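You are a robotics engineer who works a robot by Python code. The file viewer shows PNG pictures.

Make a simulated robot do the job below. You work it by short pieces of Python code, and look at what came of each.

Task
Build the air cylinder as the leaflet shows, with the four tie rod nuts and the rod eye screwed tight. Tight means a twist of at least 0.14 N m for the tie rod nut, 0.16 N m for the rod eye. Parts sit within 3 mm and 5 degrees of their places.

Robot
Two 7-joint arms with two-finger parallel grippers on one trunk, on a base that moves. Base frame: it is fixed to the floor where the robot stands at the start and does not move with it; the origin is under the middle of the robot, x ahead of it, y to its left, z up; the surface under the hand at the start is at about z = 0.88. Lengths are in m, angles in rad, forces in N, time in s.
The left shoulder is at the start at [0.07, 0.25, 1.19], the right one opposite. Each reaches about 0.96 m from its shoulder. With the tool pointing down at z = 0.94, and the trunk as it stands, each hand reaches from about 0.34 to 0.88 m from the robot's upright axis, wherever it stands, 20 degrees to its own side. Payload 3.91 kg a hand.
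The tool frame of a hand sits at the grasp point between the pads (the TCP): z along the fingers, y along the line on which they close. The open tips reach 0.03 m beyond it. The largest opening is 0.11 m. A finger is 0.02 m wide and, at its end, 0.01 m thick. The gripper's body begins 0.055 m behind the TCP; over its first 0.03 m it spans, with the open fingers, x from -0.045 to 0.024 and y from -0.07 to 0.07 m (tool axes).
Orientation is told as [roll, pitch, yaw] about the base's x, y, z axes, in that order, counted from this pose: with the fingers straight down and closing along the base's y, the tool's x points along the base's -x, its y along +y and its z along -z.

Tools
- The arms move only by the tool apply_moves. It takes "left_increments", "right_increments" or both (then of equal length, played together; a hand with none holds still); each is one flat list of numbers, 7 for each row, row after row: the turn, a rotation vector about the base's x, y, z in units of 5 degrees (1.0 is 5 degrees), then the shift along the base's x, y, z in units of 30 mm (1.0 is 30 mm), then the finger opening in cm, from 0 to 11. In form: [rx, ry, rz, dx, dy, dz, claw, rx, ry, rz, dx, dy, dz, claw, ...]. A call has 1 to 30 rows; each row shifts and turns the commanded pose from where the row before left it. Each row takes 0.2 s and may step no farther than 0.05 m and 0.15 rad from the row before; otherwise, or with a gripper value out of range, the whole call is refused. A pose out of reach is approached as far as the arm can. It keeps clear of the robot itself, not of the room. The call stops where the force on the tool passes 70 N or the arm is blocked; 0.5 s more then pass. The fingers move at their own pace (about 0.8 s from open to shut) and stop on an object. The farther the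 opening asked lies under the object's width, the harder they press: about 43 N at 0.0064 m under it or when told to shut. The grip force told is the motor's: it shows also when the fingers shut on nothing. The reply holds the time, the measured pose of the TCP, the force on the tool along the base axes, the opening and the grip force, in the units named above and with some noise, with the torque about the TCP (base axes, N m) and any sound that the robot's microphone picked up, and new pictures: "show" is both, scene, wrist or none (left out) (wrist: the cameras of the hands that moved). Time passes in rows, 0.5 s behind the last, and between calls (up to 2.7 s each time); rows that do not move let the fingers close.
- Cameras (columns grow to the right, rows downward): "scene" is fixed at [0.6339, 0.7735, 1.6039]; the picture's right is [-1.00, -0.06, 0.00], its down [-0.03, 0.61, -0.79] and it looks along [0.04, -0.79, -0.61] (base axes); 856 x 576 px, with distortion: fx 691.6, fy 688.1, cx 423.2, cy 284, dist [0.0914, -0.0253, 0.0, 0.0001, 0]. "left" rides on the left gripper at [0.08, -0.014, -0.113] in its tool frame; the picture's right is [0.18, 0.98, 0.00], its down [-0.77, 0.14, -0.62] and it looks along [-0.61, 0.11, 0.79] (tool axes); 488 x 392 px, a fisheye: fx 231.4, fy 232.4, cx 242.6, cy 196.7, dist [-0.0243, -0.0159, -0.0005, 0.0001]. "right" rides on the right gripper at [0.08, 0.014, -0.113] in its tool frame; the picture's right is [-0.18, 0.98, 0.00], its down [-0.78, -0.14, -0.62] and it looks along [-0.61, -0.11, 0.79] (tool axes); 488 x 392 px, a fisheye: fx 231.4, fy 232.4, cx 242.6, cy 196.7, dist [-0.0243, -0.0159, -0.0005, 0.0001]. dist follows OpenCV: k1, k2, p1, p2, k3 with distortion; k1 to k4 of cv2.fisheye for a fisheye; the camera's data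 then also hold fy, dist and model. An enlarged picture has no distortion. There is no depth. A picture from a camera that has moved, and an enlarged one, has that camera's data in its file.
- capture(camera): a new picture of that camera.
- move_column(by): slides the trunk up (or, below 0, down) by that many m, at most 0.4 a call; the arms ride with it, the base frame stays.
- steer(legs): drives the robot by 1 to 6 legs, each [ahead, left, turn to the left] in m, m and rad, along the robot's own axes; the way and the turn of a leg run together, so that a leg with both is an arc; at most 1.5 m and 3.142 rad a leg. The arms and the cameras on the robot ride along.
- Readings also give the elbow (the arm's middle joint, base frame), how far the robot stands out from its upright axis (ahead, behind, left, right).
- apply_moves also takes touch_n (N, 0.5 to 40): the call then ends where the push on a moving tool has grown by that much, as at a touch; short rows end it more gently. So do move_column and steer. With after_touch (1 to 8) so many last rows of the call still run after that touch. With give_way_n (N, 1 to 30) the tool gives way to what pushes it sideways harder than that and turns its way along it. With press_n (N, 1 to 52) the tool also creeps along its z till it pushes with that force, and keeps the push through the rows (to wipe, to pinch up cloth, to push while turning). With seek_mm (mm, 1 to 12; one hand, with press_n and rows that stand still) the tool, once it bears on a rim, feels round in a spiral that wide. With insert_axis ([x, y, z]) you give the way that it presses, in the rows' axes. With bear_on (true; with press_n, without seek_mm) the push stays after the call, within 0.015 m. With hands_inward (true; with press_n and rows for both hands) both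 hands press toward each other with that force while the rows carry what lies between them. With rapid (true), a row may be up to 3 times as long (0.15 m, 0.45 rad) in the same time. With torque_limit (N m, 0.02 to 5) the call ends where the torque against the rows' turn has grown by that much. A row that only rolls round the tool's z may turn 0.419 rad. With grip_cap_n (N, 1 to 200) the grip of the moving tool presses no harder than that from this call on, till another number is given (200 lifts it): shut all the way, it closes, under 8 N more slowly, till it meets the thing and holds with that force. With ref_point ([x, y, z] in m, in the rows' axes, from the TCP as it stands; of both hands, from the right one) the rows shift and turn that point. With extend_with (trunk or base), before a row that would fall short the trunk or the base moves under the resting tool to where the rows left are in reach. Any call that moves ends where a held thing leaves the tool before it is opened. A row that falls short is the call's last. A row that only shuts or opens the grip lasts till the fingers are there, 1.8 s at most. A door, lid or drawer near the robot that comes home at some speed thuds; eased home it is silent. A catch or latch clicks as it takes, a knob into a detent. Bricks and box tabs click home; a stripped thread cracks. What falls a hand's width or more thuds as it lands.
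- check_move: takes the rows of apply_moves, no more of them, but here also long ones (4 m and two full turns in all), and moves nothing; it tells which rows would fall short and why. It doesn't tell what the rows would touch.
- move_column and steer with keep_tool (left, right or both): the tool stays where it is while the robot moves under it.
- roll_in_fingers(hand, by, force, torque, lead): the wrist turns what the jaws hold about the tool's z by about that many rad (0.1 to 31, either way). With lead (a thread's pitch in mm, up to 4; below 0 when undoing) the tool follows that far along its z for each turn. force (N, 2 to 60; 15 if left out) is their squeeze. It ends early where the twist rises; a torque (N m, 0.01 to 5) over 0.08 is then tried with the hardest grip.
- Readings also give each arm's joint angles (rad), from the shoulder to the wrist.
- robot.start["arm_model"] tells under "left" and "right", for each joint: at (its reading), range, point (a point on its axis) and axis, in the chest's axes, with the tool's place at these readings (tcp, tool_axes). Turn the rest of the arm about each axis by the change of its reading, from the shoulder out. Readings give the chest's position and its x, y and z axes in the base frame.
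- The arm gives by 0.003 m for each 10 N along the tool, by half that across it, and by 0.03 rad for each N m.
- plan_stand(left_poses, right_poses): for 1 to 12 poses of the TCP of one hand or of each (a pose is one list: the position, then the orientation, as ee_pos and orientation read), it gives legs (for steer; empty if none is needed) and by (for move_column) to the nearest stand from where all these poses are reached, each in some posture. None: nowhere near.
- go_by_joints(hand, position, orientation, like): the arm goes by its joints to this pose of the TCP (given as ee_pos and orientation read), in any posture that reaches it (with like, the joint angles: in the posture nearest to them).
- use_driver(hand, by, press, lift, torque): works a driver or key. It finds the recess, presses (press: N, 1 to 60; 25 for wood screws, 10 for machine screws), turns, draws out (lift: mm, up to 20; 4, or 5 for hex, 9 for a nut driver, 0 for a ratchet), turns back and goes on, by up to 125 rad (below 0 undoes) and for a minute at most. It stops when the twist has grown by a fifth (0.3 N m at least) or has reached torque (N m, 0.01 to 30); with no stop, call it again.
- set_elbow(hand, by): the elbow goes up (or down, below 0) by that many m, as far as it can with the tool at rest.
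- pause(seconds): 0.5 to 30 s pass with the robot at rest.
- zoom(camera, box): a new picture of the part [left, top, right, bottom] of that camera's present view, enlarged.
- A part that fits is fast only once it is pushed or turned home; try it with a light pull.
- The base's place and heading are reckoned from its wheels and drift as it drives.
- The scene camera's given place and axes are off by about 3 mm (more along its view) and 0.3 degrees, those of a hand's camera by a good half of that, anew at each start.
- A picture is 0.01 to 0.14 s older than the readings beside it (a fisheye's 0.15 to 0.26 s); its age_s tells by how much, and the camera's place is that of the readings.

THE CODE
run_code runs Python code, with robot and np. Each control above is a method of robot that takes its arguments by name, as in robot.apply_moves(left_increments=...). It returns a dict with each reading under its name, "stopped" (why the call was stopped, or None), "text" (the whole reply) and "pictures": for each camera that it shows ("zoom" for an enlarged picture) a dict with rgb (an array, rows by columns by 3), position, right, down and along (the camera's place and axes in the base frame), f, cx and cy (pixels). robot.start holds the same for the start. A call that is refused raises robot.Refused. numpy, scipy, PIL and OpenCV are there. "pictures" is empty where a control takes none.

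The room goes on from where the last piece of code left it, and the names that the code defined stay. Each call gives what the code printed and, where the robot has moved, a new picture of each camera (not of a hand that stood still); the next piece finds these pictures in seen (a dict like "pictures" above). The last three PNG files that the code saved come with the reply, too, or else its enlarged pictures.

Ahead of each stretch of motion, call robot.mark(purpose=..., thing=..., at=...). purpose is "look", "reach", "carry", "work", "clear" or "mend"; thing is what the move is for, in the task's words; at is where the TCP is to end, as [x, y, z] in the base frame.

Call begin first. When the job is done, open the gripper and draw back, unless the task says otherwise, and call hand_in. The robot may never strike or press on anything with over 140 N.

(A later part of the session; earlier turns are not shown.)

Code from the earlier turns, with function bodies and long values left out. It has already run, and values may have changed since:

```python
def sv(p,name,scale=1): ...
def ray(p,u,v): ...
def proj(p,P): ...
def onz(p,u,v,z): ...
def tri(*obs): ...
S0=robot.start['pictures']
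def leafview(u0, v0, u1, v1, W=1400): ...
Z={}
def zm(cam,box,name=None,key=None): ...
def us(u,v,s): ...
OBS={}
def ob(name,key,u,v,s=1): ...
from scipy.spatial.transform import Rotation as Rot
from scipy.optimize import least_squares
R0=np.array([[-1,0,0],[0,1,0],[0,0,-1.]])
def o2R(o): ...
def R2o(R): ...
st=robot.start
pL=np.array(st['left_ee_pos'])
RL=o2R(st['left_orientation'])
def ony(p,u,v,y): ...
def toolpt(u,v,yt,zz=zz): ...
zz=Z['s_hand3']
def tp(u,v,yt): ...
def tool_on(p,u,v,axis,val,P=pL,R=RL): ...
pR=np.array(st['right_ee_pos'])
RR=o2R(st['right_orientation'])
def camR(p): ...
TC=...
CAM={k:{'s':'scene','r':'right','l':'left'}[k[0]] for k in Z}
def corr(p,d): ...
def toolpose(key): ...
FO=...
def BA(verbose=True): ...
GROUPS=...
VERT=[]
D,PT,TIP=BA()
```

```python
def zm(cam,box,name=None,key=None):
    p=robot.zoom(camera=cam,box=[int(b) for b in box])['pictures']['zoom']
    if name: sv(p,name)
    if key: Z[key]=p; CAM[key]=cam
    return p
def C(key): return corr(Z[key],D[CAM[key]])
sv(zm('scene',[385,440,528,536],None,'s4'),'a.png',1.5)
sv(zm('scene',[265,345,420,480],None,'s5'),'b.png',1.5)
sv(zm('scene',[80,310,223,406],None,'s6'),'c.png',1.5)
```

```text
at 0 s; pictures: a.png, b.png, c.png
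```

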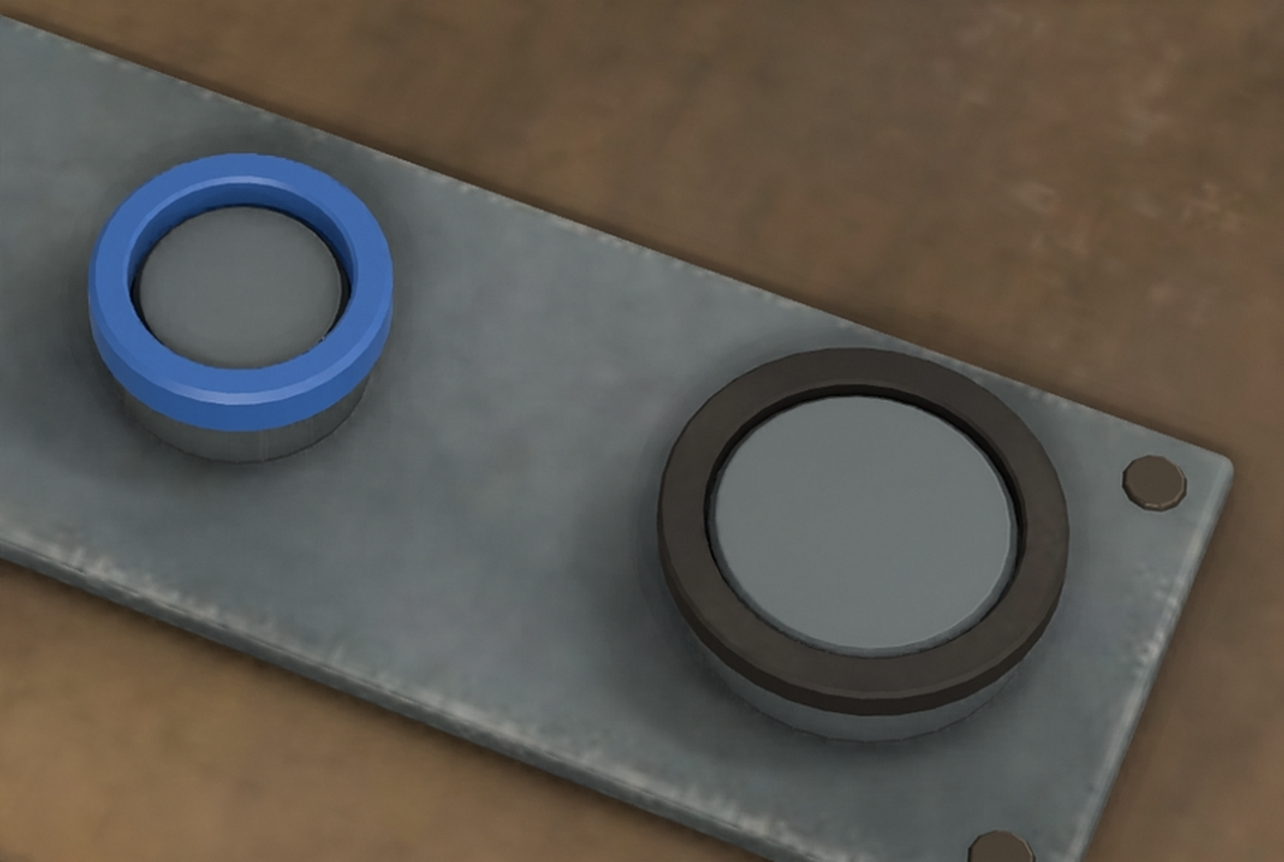

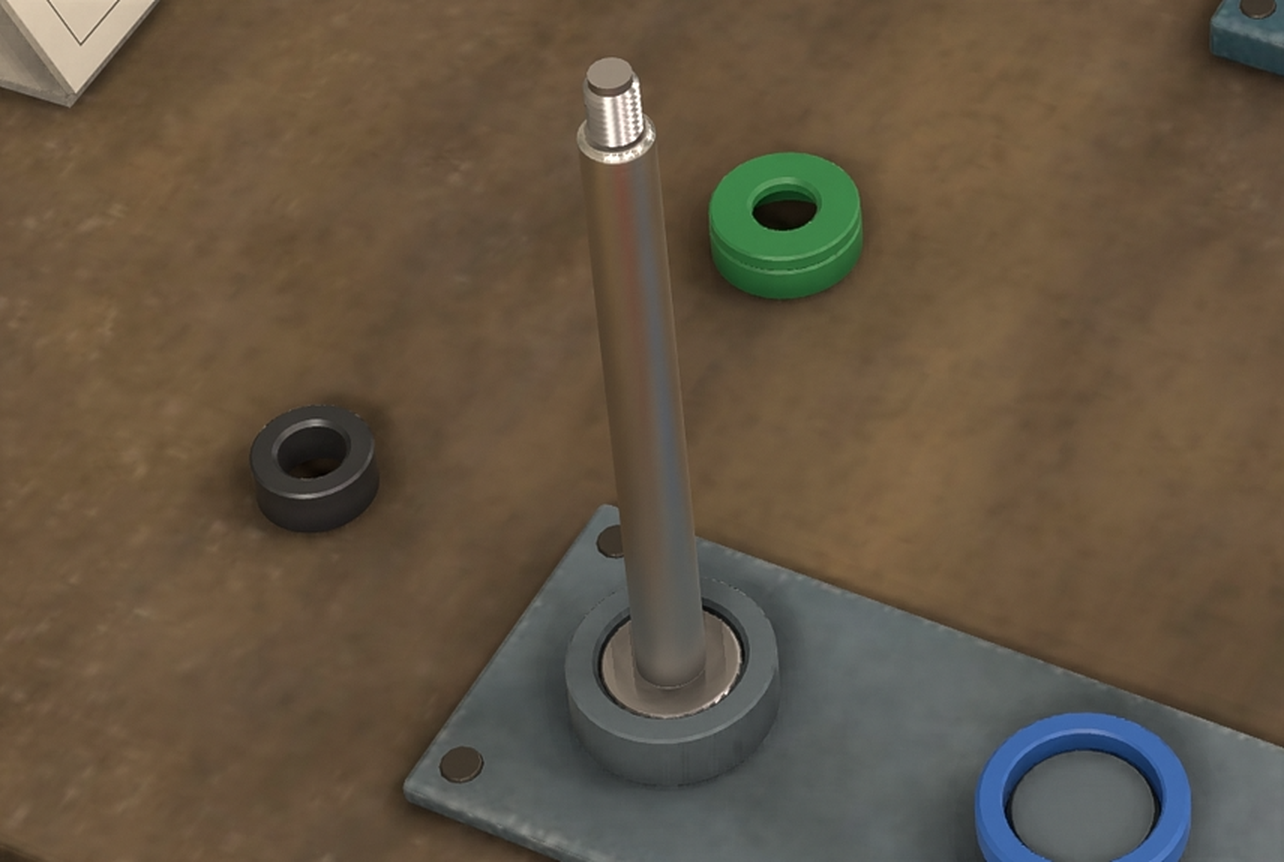

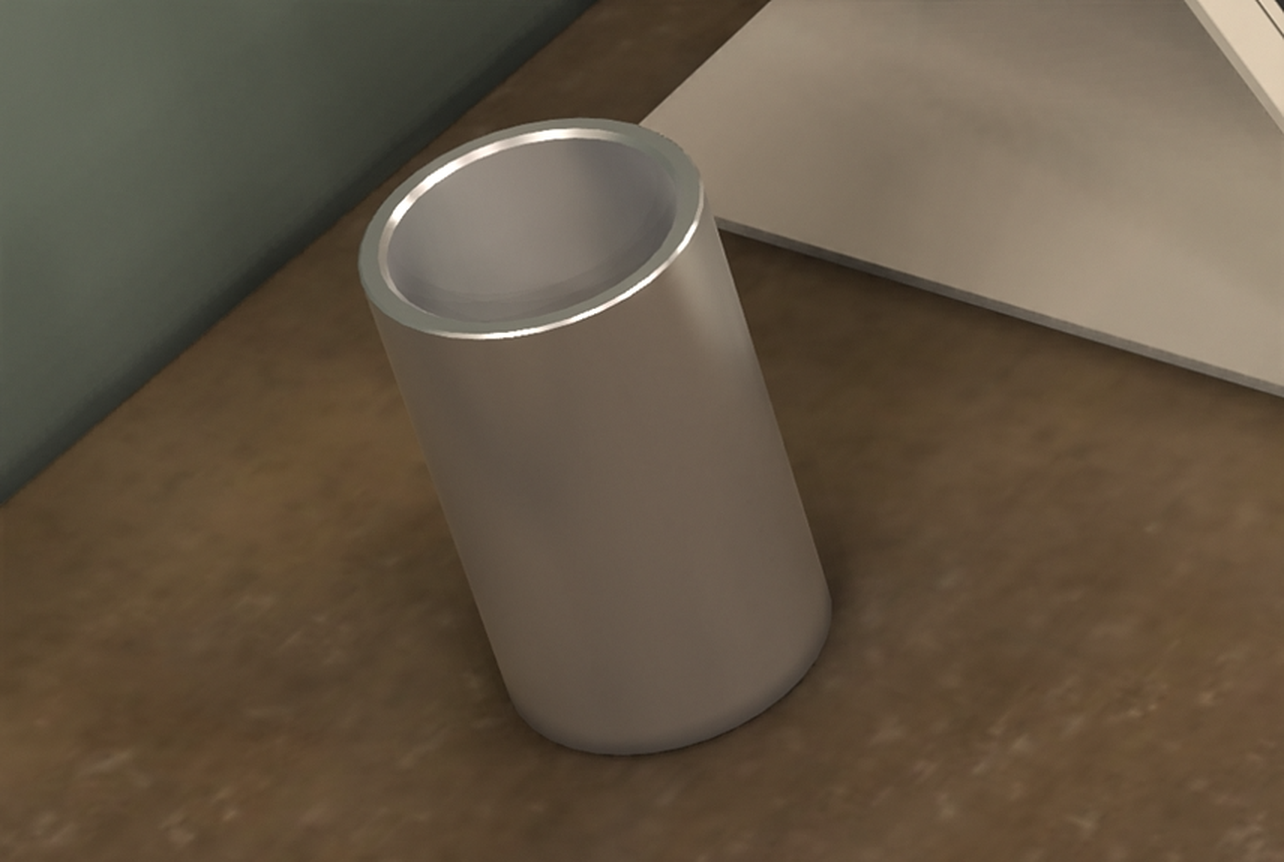

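```python
sv(zm('scene',[430,360,573,456],None,'s7'),'a.png',1.5)
sv(zm('left',[195,70,300,160],None,'l2'),'b.png',2)
sv(zm('left',[165,135,265,225],None,'l3'),'c.png',2)
```

```text
at 0 s; pictures: a.png, b.png, c.png
```

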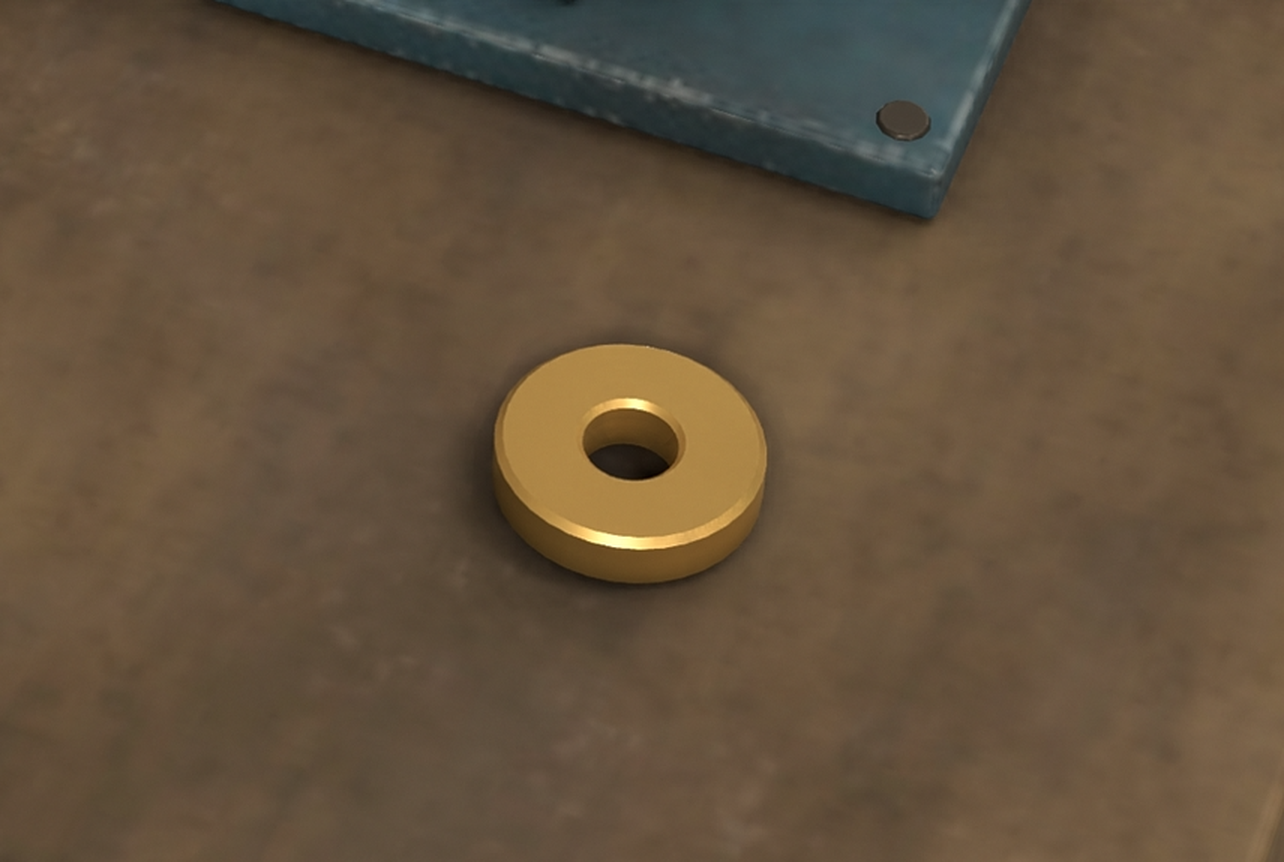

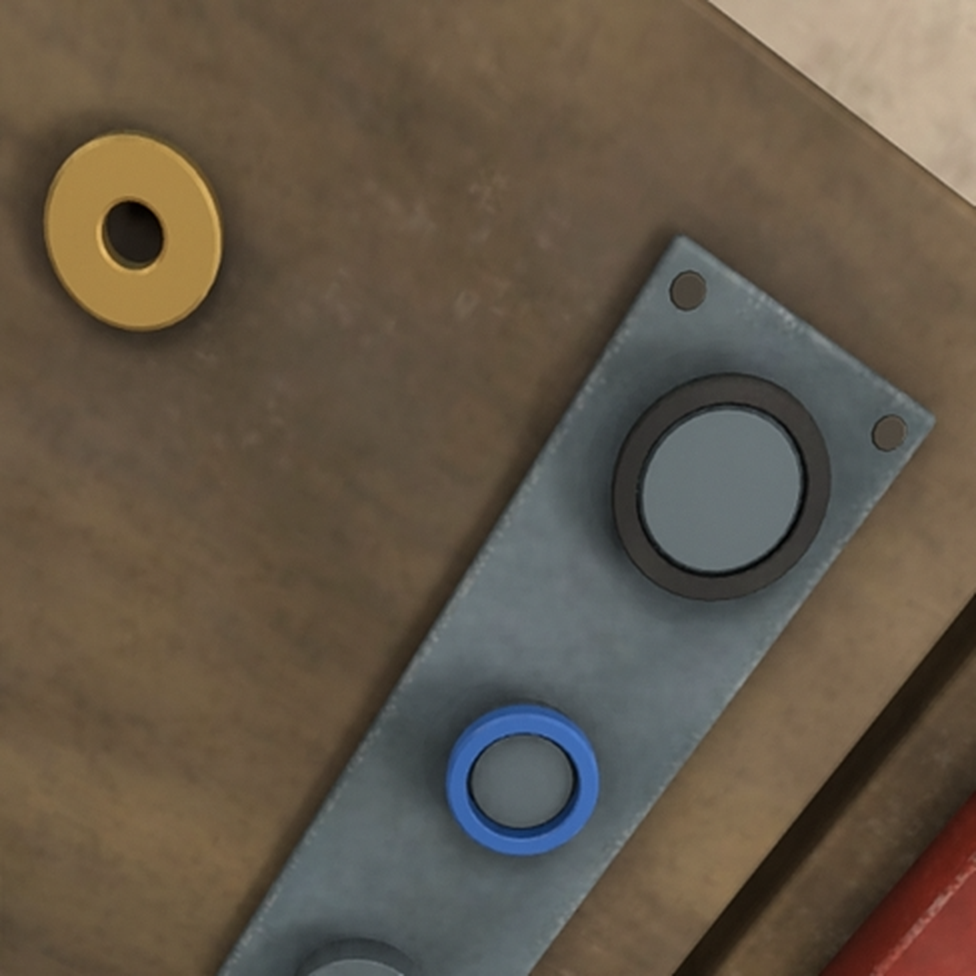

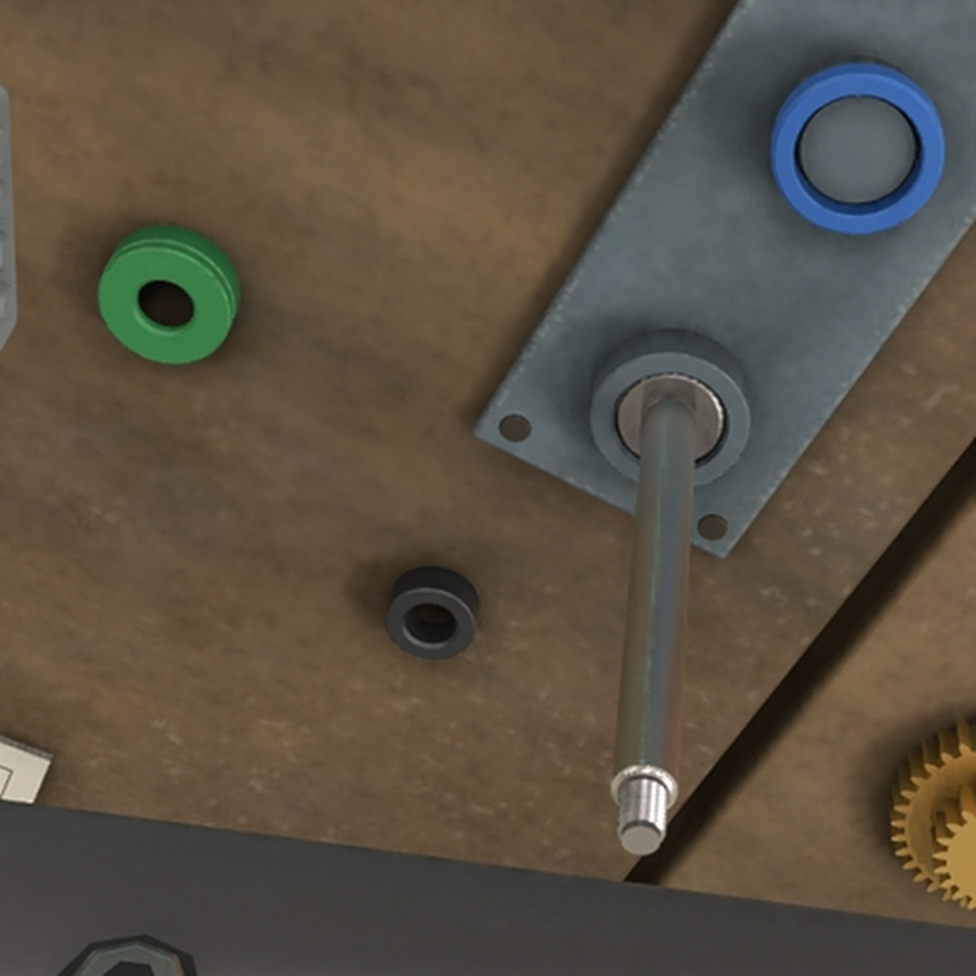

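```python
for k in Z: CAM.setdefault(k,{'s':'scene','r':'right','l':'left'}[k[0]])
ob('t2NR','s4',1154.5,482.5,1.5); ob('t2NR','l2',688,290,2)
ob('t2NL','l2',889,433,2); ob('t2NL','s_tray2',673.5,525.5)
ob('sealpeg','s4',864.5,524,1.5); ob('sealpeg','l2',721.5,489,2)
ob('blue','s4',241,272,1.5); ob('blue','l2',522.5,783,2)
ob('t2FL','s5',461.5,763.5,1.5); ob('t2FL','l3',712,527,2)
ob('rodtop','s5',610,74,1.5); ob('rodtop','l3',642,839,2)
ob('rodcup','s5',672,657,1.5); ob('rodcup','l3',670,420,2)
ob('green','s5',785.5,204,1.5); ob('green','l3',165,307,2)
ob('bump','s5',313.5,448.5,1.5); ob('bump','l3',431.5,622,2)
ob('gold','s7',631,438.5,1.5); ob('gold','l2',130.5,234,2)
ob('bush','lf1',356,288,2); ob('bush','rf2',192,750,2)
ob('hN','lf1',142,231,2); ob('hL','lf1',65,322,2)
GROUPS[2]+=['t2NR','t2NL','t2FL']
VERT=[('rodtop','rodcup')]
D,PT,TIP=BA()
```

```text
scene [3.8863 0.6316 7.3479] [-0.1267 -0.0418  0.051 ]
left [ 2.2212  0.5335 -1.0127] [-0.1224 -0.1296 -0.2233]
right [-0.1422  1.1457  4.4898] [0.0982 0.1599 0.0125]
tip [0.0286 0.0096] rms 0.5504189640263683
pFL [0.6494 0.0059 0.8924] [0.03, 0.03]
pNL [0.5173 0.0561 0.8923] [0.11, 0.17, 0.09]
pNR [ 0.4668 -0.0759  0.8923] [0.14, 0.17, 0.15]
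pin [ 0.5021 -0.0137  0.9185] [0.34, 0.25, 0.5]
hexL [0.5783 0.0169 0.9109] [0.28, 0.28]
hexR [ 0.5384 -0.0875  0.9109] [0.19, 0.11, 0.25]
tFL [ 0.5993 -0.0165  1.0494] [0.04, 0.04]
tFR [ 0.5764 -0.0763  1.0493] [0.05, 0.05]
tNL [0.5398 0.0062 1.0493] [0.08, 0.08, 0.07]
tNR [ 0.517  -0.0534  1.0493] [0.24, 0.1, 0.28]
trFR [ 0.54   -0.2806  0.8862] [0.06, 0.06]
pegW [ 0.4557 -0.1778  0.8994] [0.25, 0.29, 0.3]
pegF [ 0.5484 -0.213   0.8992] [0.1, 0.21, 0.13]
pist [ 0.5979 -0.2888  0.8942] [0.78, 0.78]
hpin [ 0.7042 -0.1604  0.9069] [0.32, 0.32]
hR [ 0.6853 -0.1868  0.8979] [0.05, 0.05]
hF [ 0.7336 -0.2288  0.8979] [0.1, 0.1]
hL [ 0.7754 -0.1805  0.8979] [0.1, 0.1]
hN [ 0.727  -0.1385  0.8979] [0.06, 0.06]
bush [ 0.7246 -0.0474  0.9196] [0.18, 0.17, 0.01]
drvS [ 0.684  -0.2945  0.8843] [0.37, 0.37]
gold [0.5623 0.1241 0.89  ] [0.34, 0.27, 0.2, 0.35]
trFL [ 0.5694 -0.2041  0.8862] [0.02, 0.02]
trNR [ 0.3707 -0.2153  0.8861] [0.06, 0.06]
trNL [ 0.3998 -0.139   0.8862] [0.14, 0.14]
pegN [ 0.409  -0.1594  0.8992] [0.14, 0.14]
t2NR [0.5507 0.2549 0.8862] [0.17, 0.17]
t2NL [0.5728 0.3125 0.8862] [0.31, 0.31]
sealpeg [0.5903 0.2727 0.8993] [0.07, 0.07]
blue [0.6739 0.2403 0.9031] [0.29, 0.29]
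t2FL [0.7979 0.2259 0.8862] [0.02, 0.02]
rodtop [0.7578 0.2086 1.0584] [0.05, 0.05]
rodcup [0.7578 0.2084 0.8994] [0.12, 0.12]
green [0.7516 0.0772 0.8936] [0.09, 0.09]
bump [0.8416 0.1523 0.8919] [0.42, 0.42]
at 0 s; pictures: none, as the robot has not moved
```

```python
def circ(key,pts,z,s=1.5):
    P=np.array([onz(C(key),*us(u,v,s),z)[:2] for u,v in pts])
    A=np.c_[2*P,np.ones(len(P))]; b=(P**2).sum(1); c=np.linalg.lstsq(A,b,rcond=None)[0]
    r=np.sqrt(c[2]+c[0]**2+c[1]**2); return c[:2],round(2000*r,2)
def zside(key,u,v,c,dia,s=1.5,near=True):
    o,d=ray(C(key),*us(u,v,s)); oc=o[:2]-c[:2]; a=d[:2]@d[:2]; b=oc@d[:2]; cc=oc@oc-(dia/2000)**2
    disc=max(b*b-a*cc,0); t=(-b+(-1 if near else 1)*np.sqrt(disc))/a
    return round(o[2]+t*d[2],4)
def wid(key,p1,p2,c,s=1.5):
    r=[]
    for p in (p1,p2):
        o,d=ray(C(key),*us(*p,s)); n=np.array([-d[1],d[0]]);n/=np.linalg.norm(n); r.append((o[:2]-c[:2])@n*1000)
    return np.round(r,2),round(abs(r[0]-r[1]),2)
F=np.mean([PT[k] for k in ('tFL','tFR','tNL','tNR')],0); print('F',F)
ea=(PT['pFL']-PT['pNL'])[:2]; print('yaw',np.degrees(np.arctan2(ea[1],ea[0])), np.degrees(np.arctan2(*((PT['tFL']+PT['tFR']-PT['tNL']-PT['tNR'])[1::-1]))),np.linalg.norm(PT['tFL']-PT['tNR'])/2,np.linalg.norm(PT['tFR']-PT['tNL'])/2)
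print('tie dia',wid('s2',(305,520),(351,520),PT['tFL']),wid('s2',(316,330),(366,330),PT['tFL']),'thread end',zside('s2',336,419,PT['tFL'],7.4))
print('cap top',zside('s1',392,349,PT['tFL'],7.4),zside('s1',755,454,PT['tNL'],7.4))
print('boss dia',wid('s1',(517,225),(758,240),F),'boss top',zside('s1',638,217,F,0),'boss foot',zside('s1',632,345,F,36),'bore',wid('s1',(553,220),(724,226),F),'floor',zside('s1',636,211,F,25,near=False))
c=PT['sealpeg']; print('seal OD',wid('s4',(658,520),(1069,535),c),'ID',wid('s4',(706,515),(1026,530),c),'top',zside('s4',864,691,c,45),'bot',zside('s4',862,715,c,46),'ped',zside('s4',860,740,c,42))
c=PT['blue']; print('blue OD',wid('s4',(89,285),(393,285),c),'ID',wid('s4',(131,285),(351,285),c),'top',zside('s4',243,393,c,34),'bot',zside('s4',243,431,c,35.4),'ped',zside('s4',245,462,c,30))
c=PT['gold']; print('gold OD',wid('s7',(494,450),(767,455),c),'ID',wid('s7',(583,442),(679,447),c),'bot',zside('s7',630,583,c,34))
c=PT['rodcup']; print('rod',wid('s5',(600,400),(682,400),c),'thr',wid('s5',(585,100),(642,100),c),'collar',wid('s5',(603,662),(742,660),c),'shoulder',zside('s5',617,164,c,12),'collar top',zside('s5',669,688,c,12),'cup foot',zside('s5',675,784,c,37))
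c=PT['green']; print('green',wid('s5',(709,215),(862,215),c),'bot',zside('s5',785,299,c,30))
c=PT['bump']; print('bump',wid('s5',(250,462),(377,455),c),'bot',zside('s5',316,531,c,22.5))
c=PT['bush']; print('bush neck',wid('s3',(370,620),(508,620),c),'flange',wid('s3',(312,712),(573,708),c),'fl top',zside('s3',441,742,c,23),zside('s3',444,787,c,43),'fl bot',zside('s3',444,806,c,44),'bot',zside('s3',445,820,c,35))
c,d=circ('s6',[(520,712),(560,742),(630,755),(720,735),(790,690),(828,630)],0.881); print('barrel',c,d,wid('s6',(365,295),(708,205),c),'top',zside('s6',532,227,c,0)); BAR=c
c,d=circ('s2',[(200,215),(230,246),(298,262),(370,243),(397,212)],0.881);print('piston',c,d,'hub',wid('s2',(228,160),(373,160),c),'OD',wid('s2',(198,195),(399,195),c),'top',zside('s2',300,146,c,0),'fl top',zside('s2',300,214,c,25)); PIS=c
H=np.mean([PT[k] for k in ('hR','hF','hL','hN')],0); print('head',H,np.linalg.norm(PT['hR']-PT['hL'])/2,np.linalg.norm(PT['hF']-PT['hN'])/2,[onz(C('s3'),*us(u,v,1.5),H[2]) for u,v in [(187,262),(479,95),(763,256),(471,435)]], 'hole',wid('s3',(411,258),(538,258),H),wid('s3',(449,389),(494,389),PT['hN']))
cn=onz(C('s3'),*us(471,435,1.5),H[2]); print(zside('s3',472,503,cn,0))
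```

```text
F [ 0.5581 -0.035   1.0493]
yaw -20.80938563745867 -20.99514393683307 0.045103242668861565 0.0451476869281579
tie dia (array([ 3.63, -3.64]), np.float64(7.27)) (array([ 3.53, -4.19]), np.float64(7.72)) thread end 1.0278
cap top 0.9119 0.9118
boss dia (array([ 20.25, -20.26]), np.float64(40.51)) boss top 0.9239 boss foot 0.911 bore (array([ 14.27, -14.38]), np.float64(28.64)) floor 0.9147
seal OD (array([ 26.89, -26.51]), np.float64(53.4)) ID (array([ 20.65, -20.95]), np.float64(41.6)) top 0.8956 bot 0.8911 ped 0.8825
blue OD (array([ 20.84, -20.29]), np.float64(41.12)) ID (array([ 15.17, -14.6 ]), np.float64(29.77)) top 0.8999 bot 0.8926 ped 0.882
gold OD (array([ 20.52, -20.3 ]), np.float64(40.82)) ID (array([ 7.26, -7.13]), np.float64(14.39)) bot 0.8771
rod (array([ 8.31, -6.82]), np.float64(15.13)) thr (array([ 4.96, -4.96]), np.float64(9.92)) collar (array([ 13.53, -13.6 ]), np.float64(27.13)) shoulder 1.042 collar top 0.8976 cup foot 0.8838
green (array([ 16.95, -16.81]), np.float64(33.76)) bot 0.879
bump (array([ 13.49, -12.39]), np.float64(25.88)) bot 0.8794
bush neck (array([ 13.1 , -12.89]), np.float64(25.99)) flange (array([ 24.96, -24.84]), np.float64(49.79)) fl top 0.8927 0.8902 fl bot 0.8859 bot 0.8783
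barrel [1.0487 0.089 ] 48.93 (array([ 25.06, -24.51]), np.float64(49.57)) top 0.9698
piston [ 0.5988 -0.2876] 40.88 hub (array([ 14.34, -15.2 ]), np.float64(29.54)) OD (array([ 20.18, -20.93]), np.float64(41.11)) top 0.8955 fl top 0.8872
head [ 0.7303 -0.1837  0.8979] 0.04515463739346212 0.04526991467241753 [array([ 0.7901, -0.1789,  0.8979]), array([ 0.7344, -0.2434,  0.8979]), array([ 0.6699, -0.1875,  0.8979]), array([ 0.7257, -0.1236,  0.8979])] hole (array([ 13.17, -13.39]), np.float64(26.56)) (array([ 4.49, -4.64]), np.float64(9.13))
0.8804
at 0 s; pictures: none, as the robot has not moved
```

```python
print('boss top',zside('s1',636,291,F,38.5),zside('s1',636,302,F,40.5),'boss foot',zside('s1',632,345,F,40.5),'floor',zside('s1',636,211,F,28.6,near=False))
c=PT['sealpeg']; print('seal top',zside('s4',864,691,c,52.4),zside('s4',864,347,c,52.4,near=False),'bot',zside('s4',862,715,c,52.6),'ped',zside('s4',860,740,c,48))
c=PT['blue']; print('blue top',zside('s4',243,393,c,39.2),'bot',zside('s4',243,431,c,40.5),'ped',zside('s4',245,462,c,36))
c=PT['gold']; print('gold bot',zside('s7',630,583,c,40),zside('s7',630,443,c,14.4,near=False))
c=PT['rodcup']; print('shoulder',zside('s5',617,164,c,14),'collar top',zside('s5',669,688,c,14),'cup',wid('s5',(566,670),(779,670),c),'cup foot',zside('s5',675,784,c,41))
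print('green bot',zside('s5',785,299,PT['green'],33),'bump bot',zside('s5',316,531,PT['bump'],25))
c=PT['bush']; print('bush fl top',zside('s3',441,742,c,26),zside('s3',444,787,c,48),'fl bot',zside('s3',444,806,c,49),'bot',zside('s3',445,820,c,39.5))
print('pist fl top',zside('s2',300,214,PIS,29.2),zside('s2',299,232,PIS,39.3))
AM=robot.start['arm_model']
def chest_of(r): return np.array(r['chest position']),np.array(r['chest axes'])
def fk(hand,q,ch,full=False):
    m=AM[hand]; R=np.eye(3); t=np.zeros(3); pts=[];axs=[]
    for i in range(7):
        a=np.array(m['axis'][i]);a=a/np.linalg.norm(a);p=np.array(m['point'][i])
        pts.append(R@p+t);axs.append(R@a)
        Ri=Rot.from_rotvec(a*(q[i]-m['at'][i])).as_matrix()
        t=R@(p-Ri@p)+t; R=R@Ri
    P=R@np.array(m['tcp'])+t; Rt=R@np.array(m['tool_axes']).T
    cp,ca=ch; A=ca.T
    if full: return cp+A@P,A@Rt,cp+np.array(pts)@A.T,np.array(axs)@A.T
    return cp+A@P,A@Rt
ch=chest_of(st)
for h in ('left','right'):
    P,R=fk(h,st[h+'_joint angles'],ch); print(P,R2o(R),st[h+'_ee_pos'],st[h+'_orientation'])
```

```text
boss top 0.924 0.9224 boss foot 0.9129 floor 0.9132
seal top 0.9011 0.9015 bot 0.896 ped 0.887
blue top 0.9034 bot 0.8961 ped 0.8862
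gold bot 0.8806 0.8812
shoulder 1.043 collar top 0.8989 cup (array([ 20.86, -20.71]), np.float64(41.58)) cup foot 0.8864
green bot 0.8806 bump bot 0.8809
bush fl top 0.894 0.8924 fl bot 0.8881 bot 0.8803
pist fl top 0.8887 0.8877
[0.5392 0.1947 1.2621] [ 0.0001 -0.0046 -0.0001] [0.5437, 0.1941, 1.2585] [-0.001, 0.001, -0.001]
[ 0.4527 -0.2037  1.1985] [-0.0008 -0.0024  0.0009] [0.4576, -0.2039, 1.1969] [0.0, 0.001, 0.001]
at 0 s; pictures: none, as the robot has not moved
```

```python
Z['S']=S0['scene'];CAM['S']='scene';Z['L']=S0['left'];CAM['L']='left';Z['R']=S0['right'];CAM['R']='right'
for n,q in dict(edgeR=(648,236),edgeM=(600,380),edgeL=(575,470),edgeLL=(535,575)).items(): print(n,onz(C('S'),*q,0.881))
print('red tray',[onz(C('lf2'),*us(*q,2),0.91) for q in [(295,8),(594,230),(40,305),(45,345)]], onz(C('S'),343,541,0.91))
print('red tray tri',tri((C('lf2'),*us(42,325,2)),(C('s_tray2'),265,537)))
print('red',tri((C('s_tray'),728,243),(C('r_tray'),141,118)))
print('bluecap',onz(C('r_tray'),154,359,0.897),onz(C('s_tray'),357,163,0.897))
print('eye',onz(C('s_tray'),226,152,0.881),tri((C('s_tray'),231,52),(C('r_tray'),138,443)))
print('driver',tri((C('s_hand'),128,431),(C('r_mid'),115,265)),tri((C('s_hand'),99,370),(C('r_mid'),170,340)),tri((C('s_hand'),158,305),(C('r_mid'),31,322)))
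for n,q in dict(n1=(423,211),n2=(428,529),n3=(360,683),n4=(450,748)).items(): print(n,onz(C('r2'),*us(*q,2),0.900))
for n,q in dict(w1=(567,299),w2=(594,514),w3=(537,834),w4=(366,886)).items(): print(n,onz(C('r2'),*us(*q,2),0.891))
sv(zm('scene',[530,230,856,576],None,'s8'),'a.png',1.3)
sv(zm('scene',[480,180,623,276],None,'s9'),'b.png',1.5)
sv(zm('right',[140,0,400,90],None,'r9'),'c.png',2)
```

```text
edgeR [ 0.2765 -0.3258  0.881 ]
edgeM [0.4179 0.0527 0.881 ]
edgeL [0.4723 0.2117 0.881 ]
edgeLL [0.5326 0.3526 0.881 ]
red tray [array([0.5996, 0.382 , 0.91  ]), array([0.6577, 0.5248, 0.91  ]), array([0.7268, 0.333 , 0.91  ]), array([0.7441, 0.3404, 0.91  ])] [0.742  0.3423 0.91  ]
red tray tri (array([0.741 , 0.3385, 0.9029]), [np.float64(1.36), np.float64(1.36)])
red (array([ 0.327 , -0.3039,  0.8951]), [np.float64(0.13), np.float64(0.13)])
bluecap [ 0.4607 -0.3519  0.897 ] [ 0.4644 -0.3506  0.897 ]
eye [ 0.5131 -0.3816  0.881 ] (array([ 0.5141, -0.3788,  0.9285]), [np.float64(1.24), np.float64(1.24)])
driver (array([ 0.6708, -0.3238,  0.9034]), [np.float64(0.31), np.float64(0.31)]) (array([ 0.6904, -0.2742,  0.9862]), [np.float64(0.2), np.float64(0.2)]) (array([ 0.6511, -0.373 ,  0.9874]), [np.float64(0.43), np.float64(0.43)])
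n1 [ 0.3912 -0.206   0.9   ]
n2 [ 0.4522 -0.2174  0.9   ]
n3 [ 0.4839 -0.2417  0.9   ]
n4 [ 0.504  -0.2221  0.9   ]
w1 [ 0.4131 -0.1773  0.891 ]
w2 [ 0.4577 -0.1772  0.891 ]
w3 [ 0.5339 -0.2036  0.891 ]
w4 [ 0.5401 -0.2537  0.891 ]
at 0 s; pictures: a.png, b.png, c.png
```

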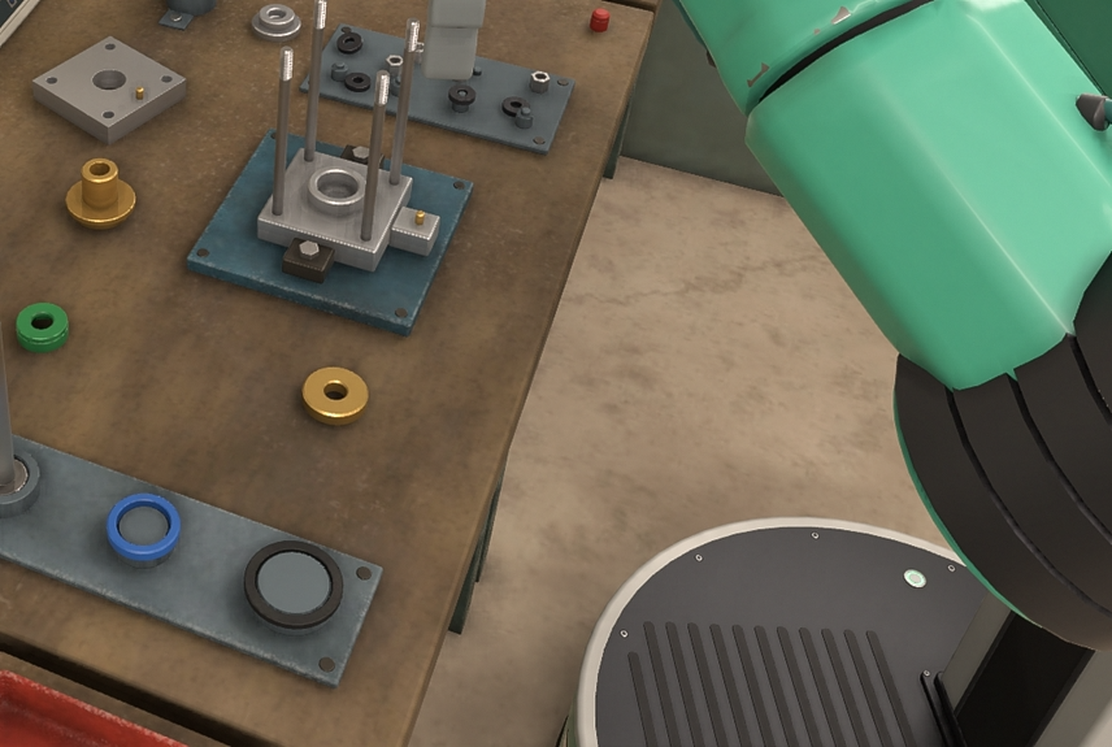

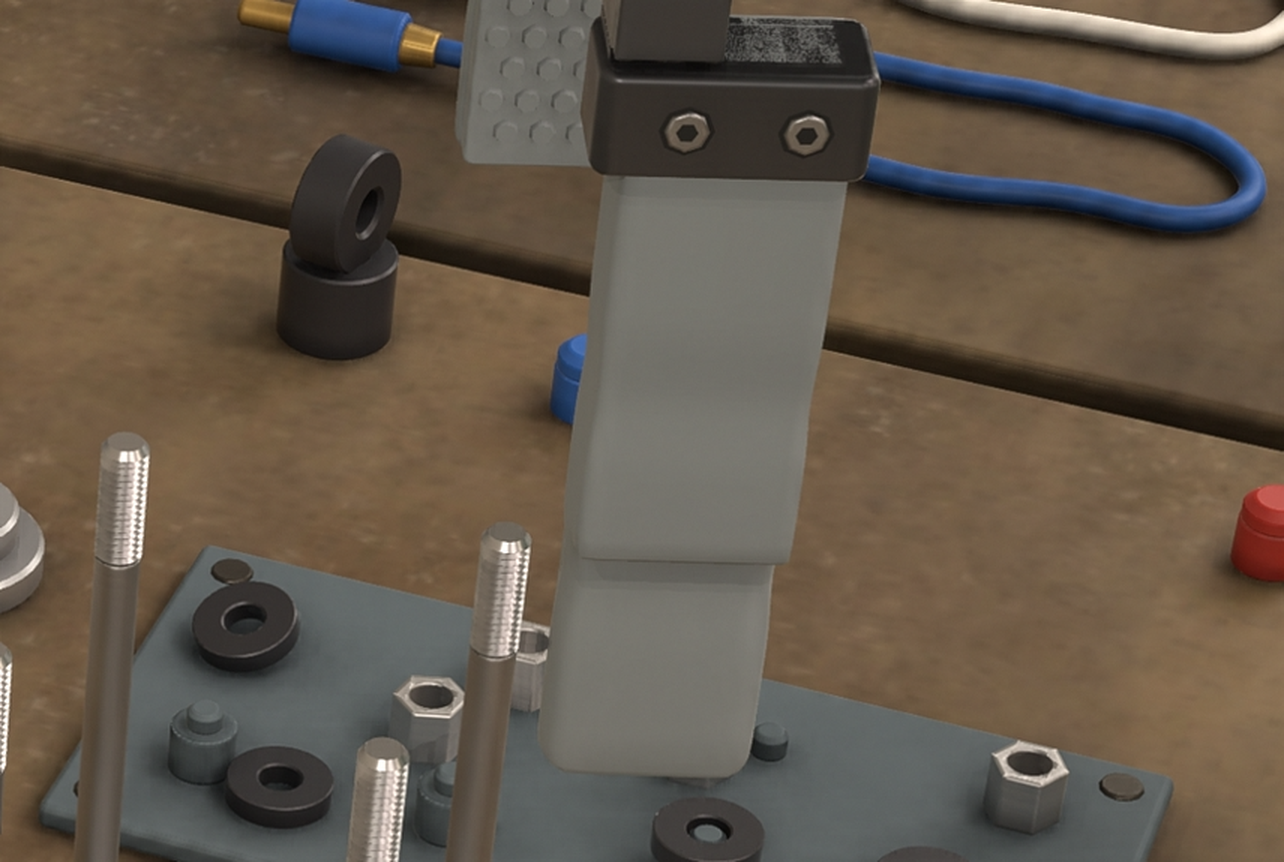

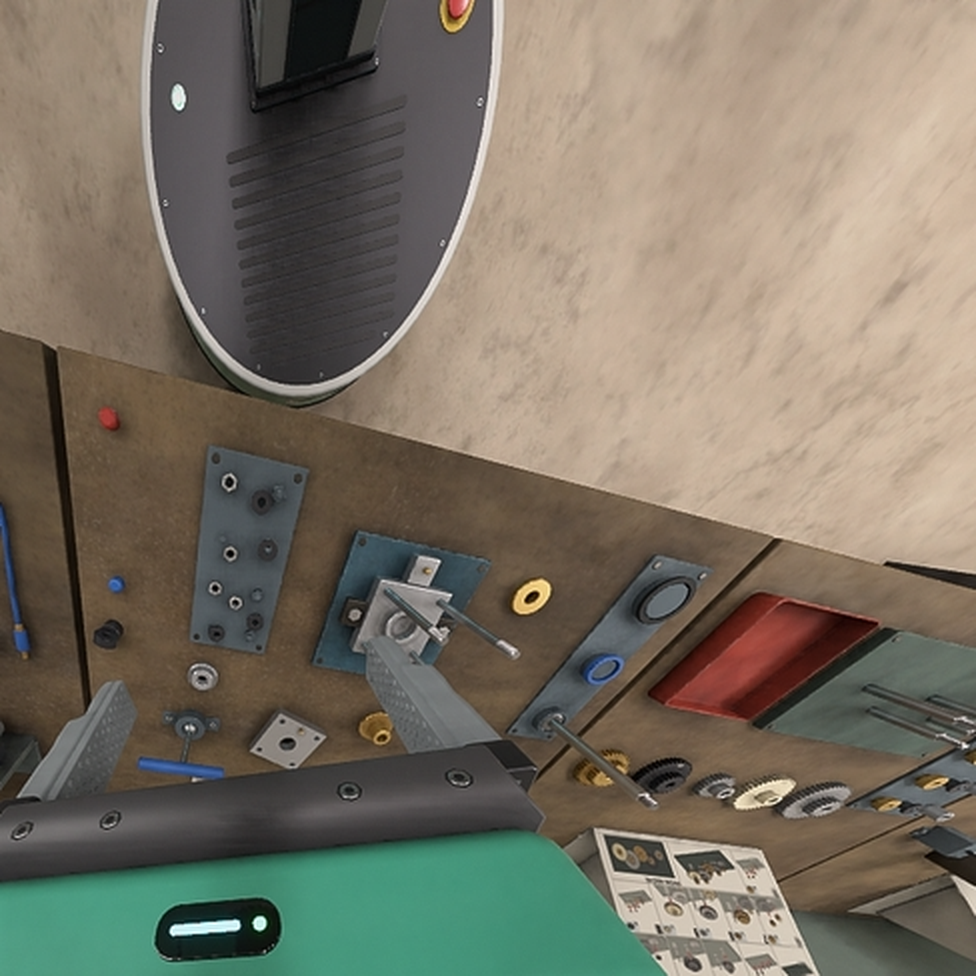

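```python
def Rt(theta,psi):
    "camera-up tilt theta (deg) from straight down, fingers pointing to heading psi; theta<0 with psi+180 gives camera-down"
    t,p=np.radians(theta),np.radians(psi)
    z=np.array([np.sin(t)*np.cos(p),np.sin(t)*np.sin(p),-np.cos(t)]); x=np.array([np.cos(t)*np.cos(p),np.cos(t)*np.sin(p),np.sin(t)])
    return np.stack([x,np.cross(z,x),z],1)
def Rv(yaw): return o2R([0,0,np.radians(yaw)])
def ik(hand,P,R,ch,q0,iters=80):
    rng=np.array(AM[hand]['range']); q=np.clip(np.array(q0,float),rng[:,0],rng[:,1])
    for _ in range(iters):
        p,Rc,pts,axs=fk(hand,q,ch,True)
        e=np.r_[P-p,0.3*Rot.from_matrix(R@Rc.T).as_rotvec()]
        if np.linalg.norm(e)<2e-4: break
        J=np.r_[np.cross(axs,p-pts).T,0.3*axs.T]
        free=np.ones(7)
        for k in range(2):
            Jf=J*free; dq=Jf.T@np.linalg.solve(Jf@Jf.T+1e-4*np.eye(6),e)
            free=free*~(((q<=rng[:,0]+1e-6)&(dq<0))|((q>=rng[:,1]-1e-6)&(dq>0)))
        dq*=min(1,0.3/max(np.abs(dq).max(),1e-9)); q=np.clip(q+dq,rng[:,0],rng[:,1])
    return q,np.linalg.norm(e),pts[3]
def chest_at(x,y,h,dz=0):
    Rz=Rot.from_euler('z',h,degrees=True).as_matrix()
    return np.array([x,y,dz])+Rz@(ch[0]+[0.0045,0,-.003]),(Rz@ch[1].T).T
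TZ=0.0286; TW=0.0096
def corner_pose(c,theta,psi,back=0.002):
    R=Rt(theta,psi); h=np.array([np.cos(np.radians(psi)),np.sin(np.radians(psi)),0])
    return np.array(c)+back*h-R@np.array([-TW,0,TZ]),R
poses={'left':dict(seal=corner_pose([.5903,.2727,.894],60,-55),rod=corner_pose([.7578,.2085,1.02],60,-50),blue=corner_pose([.6739,.2403,.894],60,-45),gold=corner_pose([.562,.124,.882],60,-66),
   bump=corner_pose([.8416,.1523,.882],60,-66),fixlo=corner_pose([.558,-.035,.913],60,-66),fixhi=corner_pose([.558,-.035,1.11],60,-66),fixhi2=corner_pose([.558,-.035,1.19],60,-66),barrel=corner_pose([1.0487,.089,.945],60,-10,.008),
   bush=corner_pose([.7246,-.0474,.90],60,-66),head=(np.array([.7303,-.1837,.913]),Rv(49)),head2=(np.array([.558,-.035,1.13]),Rv(69)),green=corner_pose([.7516,.077,.882],60,-66)),
 'right':dict(pist=corner_pose([.5988,-.2876,.882],60,15),fixlo=corner_pose([.558,-.035,.925],60,24),fixhi=corner_pose([.558,-.035,1.11],60,24),n1=(np.array([.391,-.206,.917]),Rv(-20)),w4=(np.array([.54,-.254,.917]),Rv(-20)),
   red=(np.array([.327,-.304,.912]),Rv(-20)),tFL=(np.array([.599,-.0165,1.08]),Rv(-20)),tNR=(np.array([.517,-.053,1.08]),Rv(-20)),eye=(np.array([.558,-.035,1.13]),Rv(-20)),head=(np.array([.7303,-.1837,.913]),Rv(-41)))}
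for stand in [(0,0,0),(0,0,-15),(0,0,-21),(0.04,-.015,-21),(0.05,0,-10)]:
    c=chest_at(*stand); print('STAND',stand)
    for h in poses:
        out=[]
        for n,(P,R) in poses[h].items():
            q0=np.array(st[h+'_joint angles']); q0[5]=1.2
            if R[2,0]>0.3: q0[6]=0 if h=='left' else 0.9
            q,e,el=ik(h,P,R,c,q0)
            rng=np.array(AM[h]['range']); m=np.minimum(q-rng[:,0],rng[:,1]-q)
            out.append(f"{n}:{'OK' if e<1e-3 else 'X%.3f'%e} j4={q[3]:.2f} j6={q[5]:.2f}")
        print('  ',h,' | '.join(out))
```

```text
STAND (0, 0, 0)
   left seal:OK j4=1.91 j6=0.37 | rod:OK j4=1.56 j6=0.61 | blue:OK j4=1.78 j6=0.28 | gold:OK j4=1.98 j6=0.33 | bump:OK j4=0.83 j6=0.90 | fixlo:OK j4=1.99 j6=0.47 | fixhi:OK j4=2.07 j6=0.67 | fixhi2:OK j4=2.02 j6=0.76 | barrel:X0.115 j4=0.21 j6=0.34 | bush:OK j4=1.40 j6=0.47 | head:X0.022 j4=0.36 j6=1.44 | head2:OK j4=1.56 j6=1.56 | green:OK j4=1.33 j6=0.62
   right pist:OK j4=2.14 j6=0.76 | fixlo:X0.041 j4=2.23 j6=1.22 | fixhi:OK j4=2.31 j6=1.31 | n1:OK j4=2.37 j6=1.49 | w4:OK j4=1.93 j6=1.49 | red:X0.005 j4=2.51 j6=1.44 | tFL:OK j4=1.54 j6=1.63 | tNR:OK j4=1.87 j6=1.63 | eye:OK j4=1.67 j6=1.69 | head:OK j4=1.17 j6=1.46
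STAND (0, 0, -15)
   left seal:OK j4=2.04 j6=0.25 | rod:OK j4=1.76 j6=0.50 | blue:OK j4=1.94 j6=0.11 | gold:OK j4=2.15 j6=0.15 | bump:OK j4=1.17 j6=0.74 | fixlo:OK j4=2.18 j6=0.48 | fixhi:OK j4=2.27 j6=0.70 | fixhi2:OK j4=2.22 j6=0.81 | barrel:OK j4=0.51 j6=0.43 | bush:OK j4=1.66 j6=0.35 | head:OK j4=0.81 j6=1.40 | head2:OK j4=1.80 j6=1.59 | green:OK j4=1.57 j6=0.45
   right pist:OK j4=1.96 j6=0.70 | fixlo:X0.013 j4=2.04 j6=1.09 | fixhi:OK j4=2.11 j6=1.17 | n1:OK j4=2.17 j6=1.48 | w4:OK j4=1.70 j6=1.48 | red:OK j4=2.35 j6=1.50 | tFL:OK j4=1.26 j6=1.61 | tNR:OK j4=1.63 j6=1.60 | eye:OK j4=1.42 j6=1.66 | head:OK j4=0.74 j6=1.46
STAND (0, 0, -21)
   left seal:OK j4=2.07 j6=0.32 | rod:OK j4=1.82 j6=0.45 | blue:OK j4=1.99 j6=0.04 | gold:OK j4=2.20 j6=0.07 | bump:OK j4=1.26 j6=0.67 | fixlo:OK j4=2.25 j6=0.46 | fixhi:OK j4=2.35 j6=0.71 | fixhi2:OK j4=2.29 j6=0.84 | barrel:OK j4=0.75 j6=0.49 | bush:OK j4=1.74 j6=0.30 | head:OK j4=0.99 j6=1.38 | head2:OK j4=1.89 j6=1.61 | green:OK j4=1.65 j6=0.38
   right pist:OK j4=1.88 j6=0.69 | fixlo:X0.005 j4=1.96 j6=1.02 | fixhi:OK j4=2.03 j6=1.11 | n1:OK j4=2.09 j6=1.47 | w4:OK j4=1.60 j6=1.47 | red:OK j4=2.28 j6=1.50 | tFL:OK j4=1.14 j6=1.61 | tNR:OK j4=1.54 j6=1.59 | eye:OK j4=1.31 j6=1.65 | head:OK j4=0.46 j6=1.46
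STAND (0.04, -0.015, -21)
   left seal:OK j4=2.14 j6=0.38 | rod:OK j4=1.93 j6=0.43 | blue:OK j4=2.08 j6=-0.03 | gold:OK j4=2.28 j6=-0.04 | bump:OK j4=1.41 j6=0.60 | fixlo:OK j4=2.36 j6=0.49 | fixhi:OK j4=2.47 j6=0.73 | fixhi2:OK j4=2.41 j6=0.86 | barrel:OK j4=1.02 j6=0.58 | bush:OK j4=1.88 j6=0.29 | head:OK j4=1.21 j6=1.36 | head2:OK j4=2.02 j6=1.60 | green:OK j4=1.78 j6=0.31
   right pist:OK j4=2.01 j6=0.75 | fixlo:X0.030 j4=2.06 j6=1.12 | fixhi:OK j4=2.13 j6=1.19 | n1:OK j4=2.20 j6=1.48 | w4:OK j4=1.74 j6=1.47 | red:OK j4=2.39 j6=1.51 | tFL:OK j4=1.29 j6=1.59 | tNR:OK j4=1.66 j6=1.57 | eye:OK j4=1.45 j6=1.63 | head:OK j4=0.83 j6=1.45
STAND (0.05, 0, -10)
   left seal:OK j4=2.13 j6=0.20 | rod:OK j4=1.87 j6=0.49 | blue:OK j4=2.04 j6=0.15 | gold:OK j4=2.23 j6=0.18 | bump:OK j4=1.31 j6=0.68 | fixlo:OK j4=2.25 j6=0.56 | fixhi:OK j4=2.35 j6=0.74 | fixhi2:OK j4=2.29 j6=0.82 | barrel:OK j4=0.78 j6=0.53 | bush:OK j4=1.75 j6=0.36 | head:OK j4=0.93 j6=1.38 | head2:OK j4=1.86 j6=1.55 | green:OK j4=1.68 j6=0.41
   right pist:OK j4=2.16 j6=0.80 | fixlo:X0.052 j4=2.23 j6=1.24 | fixhi:OK j4=2.31 j6=1.32 | n1:OK j4=2.38 j6=1.50 | w4:OK j4=1.95 j6=1.49 | red:X0.011 j4=2.51 j6=1.48 | tFL:OK j4=1.55 j6=1.60 | tNR:OK j4=1.87 j6=1.59 | eye:OK j4=1.68 j6=1.65 | head:OK j4=1.19 j6=1.45
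at 0 s; pictures: none, as the robot has not moved
```

```python
def scan(hand,P,R,c,n=40,seed=0):
    rg=np.random.default_rng(seed); rng=np.array(AM[hand]['range']); out=[]
    for i in range(n):
        q0=rg.uniform([0,0,-2.4,1,-2.5,0,-2],[2.8,1.5,0.5,2.3,2.5,1.5,2])
        q,e,el=ik(hand,P,R,c,q0,60)
        if e<5e-4: out.append((el[2],q,el))
    out.sort(key=lambda t:t[0]); return out
c=chest_at(0,0,-21)
for h,n in (('right','fixlo'),('right','pist'),('left','fixlo'),('left','gold')):
    print(h,n); o=scan(h,*poses[h][n],c,30)
    for z,q,el in o[::2]: print('  ',np.round(q,2),np.round(el,3))
```

```text
right fixlo
   [ 1.14  0.25 -1.55  1.97  0.25 -1.05 -2.01] [ 0.284 -0.463  1.023]
   [ 1.37  0.23 -1.77  1.97  0.25 -0.99 -1.74] [ 0.313 -0.466  1.103]
   [ 1.47  0.21 -1.87  1.97  0.24 -0.97 -1.61] [ 0.324 -0.46   1.141]
   [ 1.69  0.11 -2.09  1.97  0.21 -0.91 -1.3 ] [ 0.342 -0.427  1.226]
   [ 2.18 -0.35 -2.55  1.97  0.01 -0.82 -0.35] [ 0.327 -0.235  1.385]
   [ 2.19 -0.37 -2.57  1.97  0.   -0.82 -0.31] [ 0.324 -0.225  1.388]
right pist
   [ 0.28 -0.07 -0.18  1.88 -2.75  1.2  -0.39] [ 0.11  -0.277  0.809]
   [ 0.48  0.4  -0.63  1.88 -2.65  0.96  0.16] [ 0.102 -0.461  0.863]
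   [ 0.65  0.55 -0.89  1.88 -2.66  0.85  0.43] [ 0.114 -0.523  0.916]
   [ 0.66  0.56 -0.91  1.88 -2.67  0.84  0.45] [ 0.115 -0.526  0.921]
   [ 0.71  0.6  -0.98  1.88 -2.67  0.81  0.52] [ 0.12  -0.54   0.937]
   [ 0.75  0.61 -1.03  1.88 -2.68  0.8   0.56] [ 0.123 -0.547  0.947]
   [ 0.82  0.64 -1.12  1.88  0.44 -0.77 -2.49] [ 0.129 -0.559  0.967]
   [ 1.18  0.71 -1.58  1.88  0.31 -0.65 -2.04] [ 0.165 -0.593  1.065]
   [ 1.21  0.71 -1.63  1.88  0.29 -0.64 -2.  ] [ 0.169 -0.595  1.075]
   [ 1.23  0.71 -1.65  1.88 -2.86  0.64  1.17] [ 0.171 -0.595  1.08 ]
   [ 1.62  0.6  -2.15  1.88  0.01 -0.59 -1.37] [ 0.221 -0.579  1.192]
   [ 1.79  0.47 -2.4   1.88 -0.16 -0.6  -1.  ] [ 0.252 -0.547  1.251]
   [ 1.88  0.37 -2.54  1.88 -0.27 -0.63 -0.76] [ 0.272 -0.516  1.286]
left fixlo
   [ 0.09 -0.07  0.19  2.25 -2.41  1.6  -0.68] [0.203 0.164 0.791]
   [ 0.06  0.21  0.03  2.25 -2.31  1.39 -0.47] [0.23  0.269 0.798]
   [ 0.18  0.8  -0.39  2.25 -2.25  0.89 -0.01] [0.325 0.445 0.911]
   [ 0.26  0.91 -0.52  2.25 -2.28  0.79  0.1 ] [0.347 0.466 0.946]
   [ 0.34  0.97 -0.62  2.25 -2.3   0.72  0.19] [0.362 0.477 0.971]
   [ 0.48  1.06 -0.82  2.25 -2.36  0.63  0.33] [0.383 0.488 1.01 ]
   [ 0.51  1.08 -0.85  2.25 -2.37  0.62  0.35] [0.386 0.489 1.016]
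   [ 1.09  1.18 -1.52  2.25 -2.66  0.45  0.8 ] [0.431 0.49  1.108]
   [ 1.24  1.18 -1.69  2.25 -2.75  0.42  0.93] [0.44  0.487 1.128]
   [ 1.33  1.17 -1.8   2.25 -2.82  0.41  1.02] [0.445 0.483 1.141]
   [ 1.85  1.02 -2.43  2.25 -0.27 -0.4  -1.35] [0.48  0.442 1.233]
   [ 1.87  1.01 -2.45  2.25 -0.3  -0.41 -1.31] [0.482 0.439 1.238]
   [ 1.94  0.96 -2.54  2.25 -0.41 -0.43 -1.16] [0.487 0.426 1.256]
   [-1.07  2.35  0.38  2.25 -0.67 -0.54 -0.79] [0.501 0.376 1.308]
left gold
   [ 0.03  0.02  0.62  2.2  -2.09  1.77 -0.92] [0.193 0.215 0.788]
   [ 0.07 -0.03  0.65  2.2  -2.12  1.82 -0.95] [0.2   0.192 0.789]
   [-0.32  0.74  0.25  2.19 -1.77  0.97 -0.62] [0.189 0.487 0.902]
   [-0.4   1.    0.16  2.19 -1.68  0.69 -0.56] [0.219 0.545 0.981]
   [-0.48  1.42 -0.03  2.19 -1.51  0.24 -0.54] [0.291 0.58  1.122]
   [ 0.26  1.55 -0.85  2.2  -1.29  0.09 -0.69] [0.319 0.574 1.17 ]
   [ 0.79  1.56 -1.39  2.19 -1.23  0.08 -0.75] [0.321 0.573 1.172]
   [ 0.97  1.56 -1.56  2.2  -1.24  0.08 -0.74] [0.321 0.573 1.173]
   [ 1.16  1.56 -1.75  2.19 -1.21  0.07 -0.77] [0.322 0.573 1.174]
   [ 1.53  1.56 -2.13  2.19 -1.18  0.07 -0.8 ] [0.323 0.572 1.175]
   [ 1.7   1.56 -2.3   2.19 -1.16  0.06 -0.82] [0.324 0.572 1.176]
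   [ 1.93  1.55 -2.54  2.2  -1.14  0.06 -0.84] [0.325 0.571 1.178]
   [-0.82  1.63  0.19  2.19  2.85 -0.03  1.48] [0.333 0.568 1.191]
   [-0.75  1.67  0.1   2.19 -2.25 -0.04  0.31] [0.341 0.563 1.203]
at 0 s; pictures: none, as the robot has not moved
```

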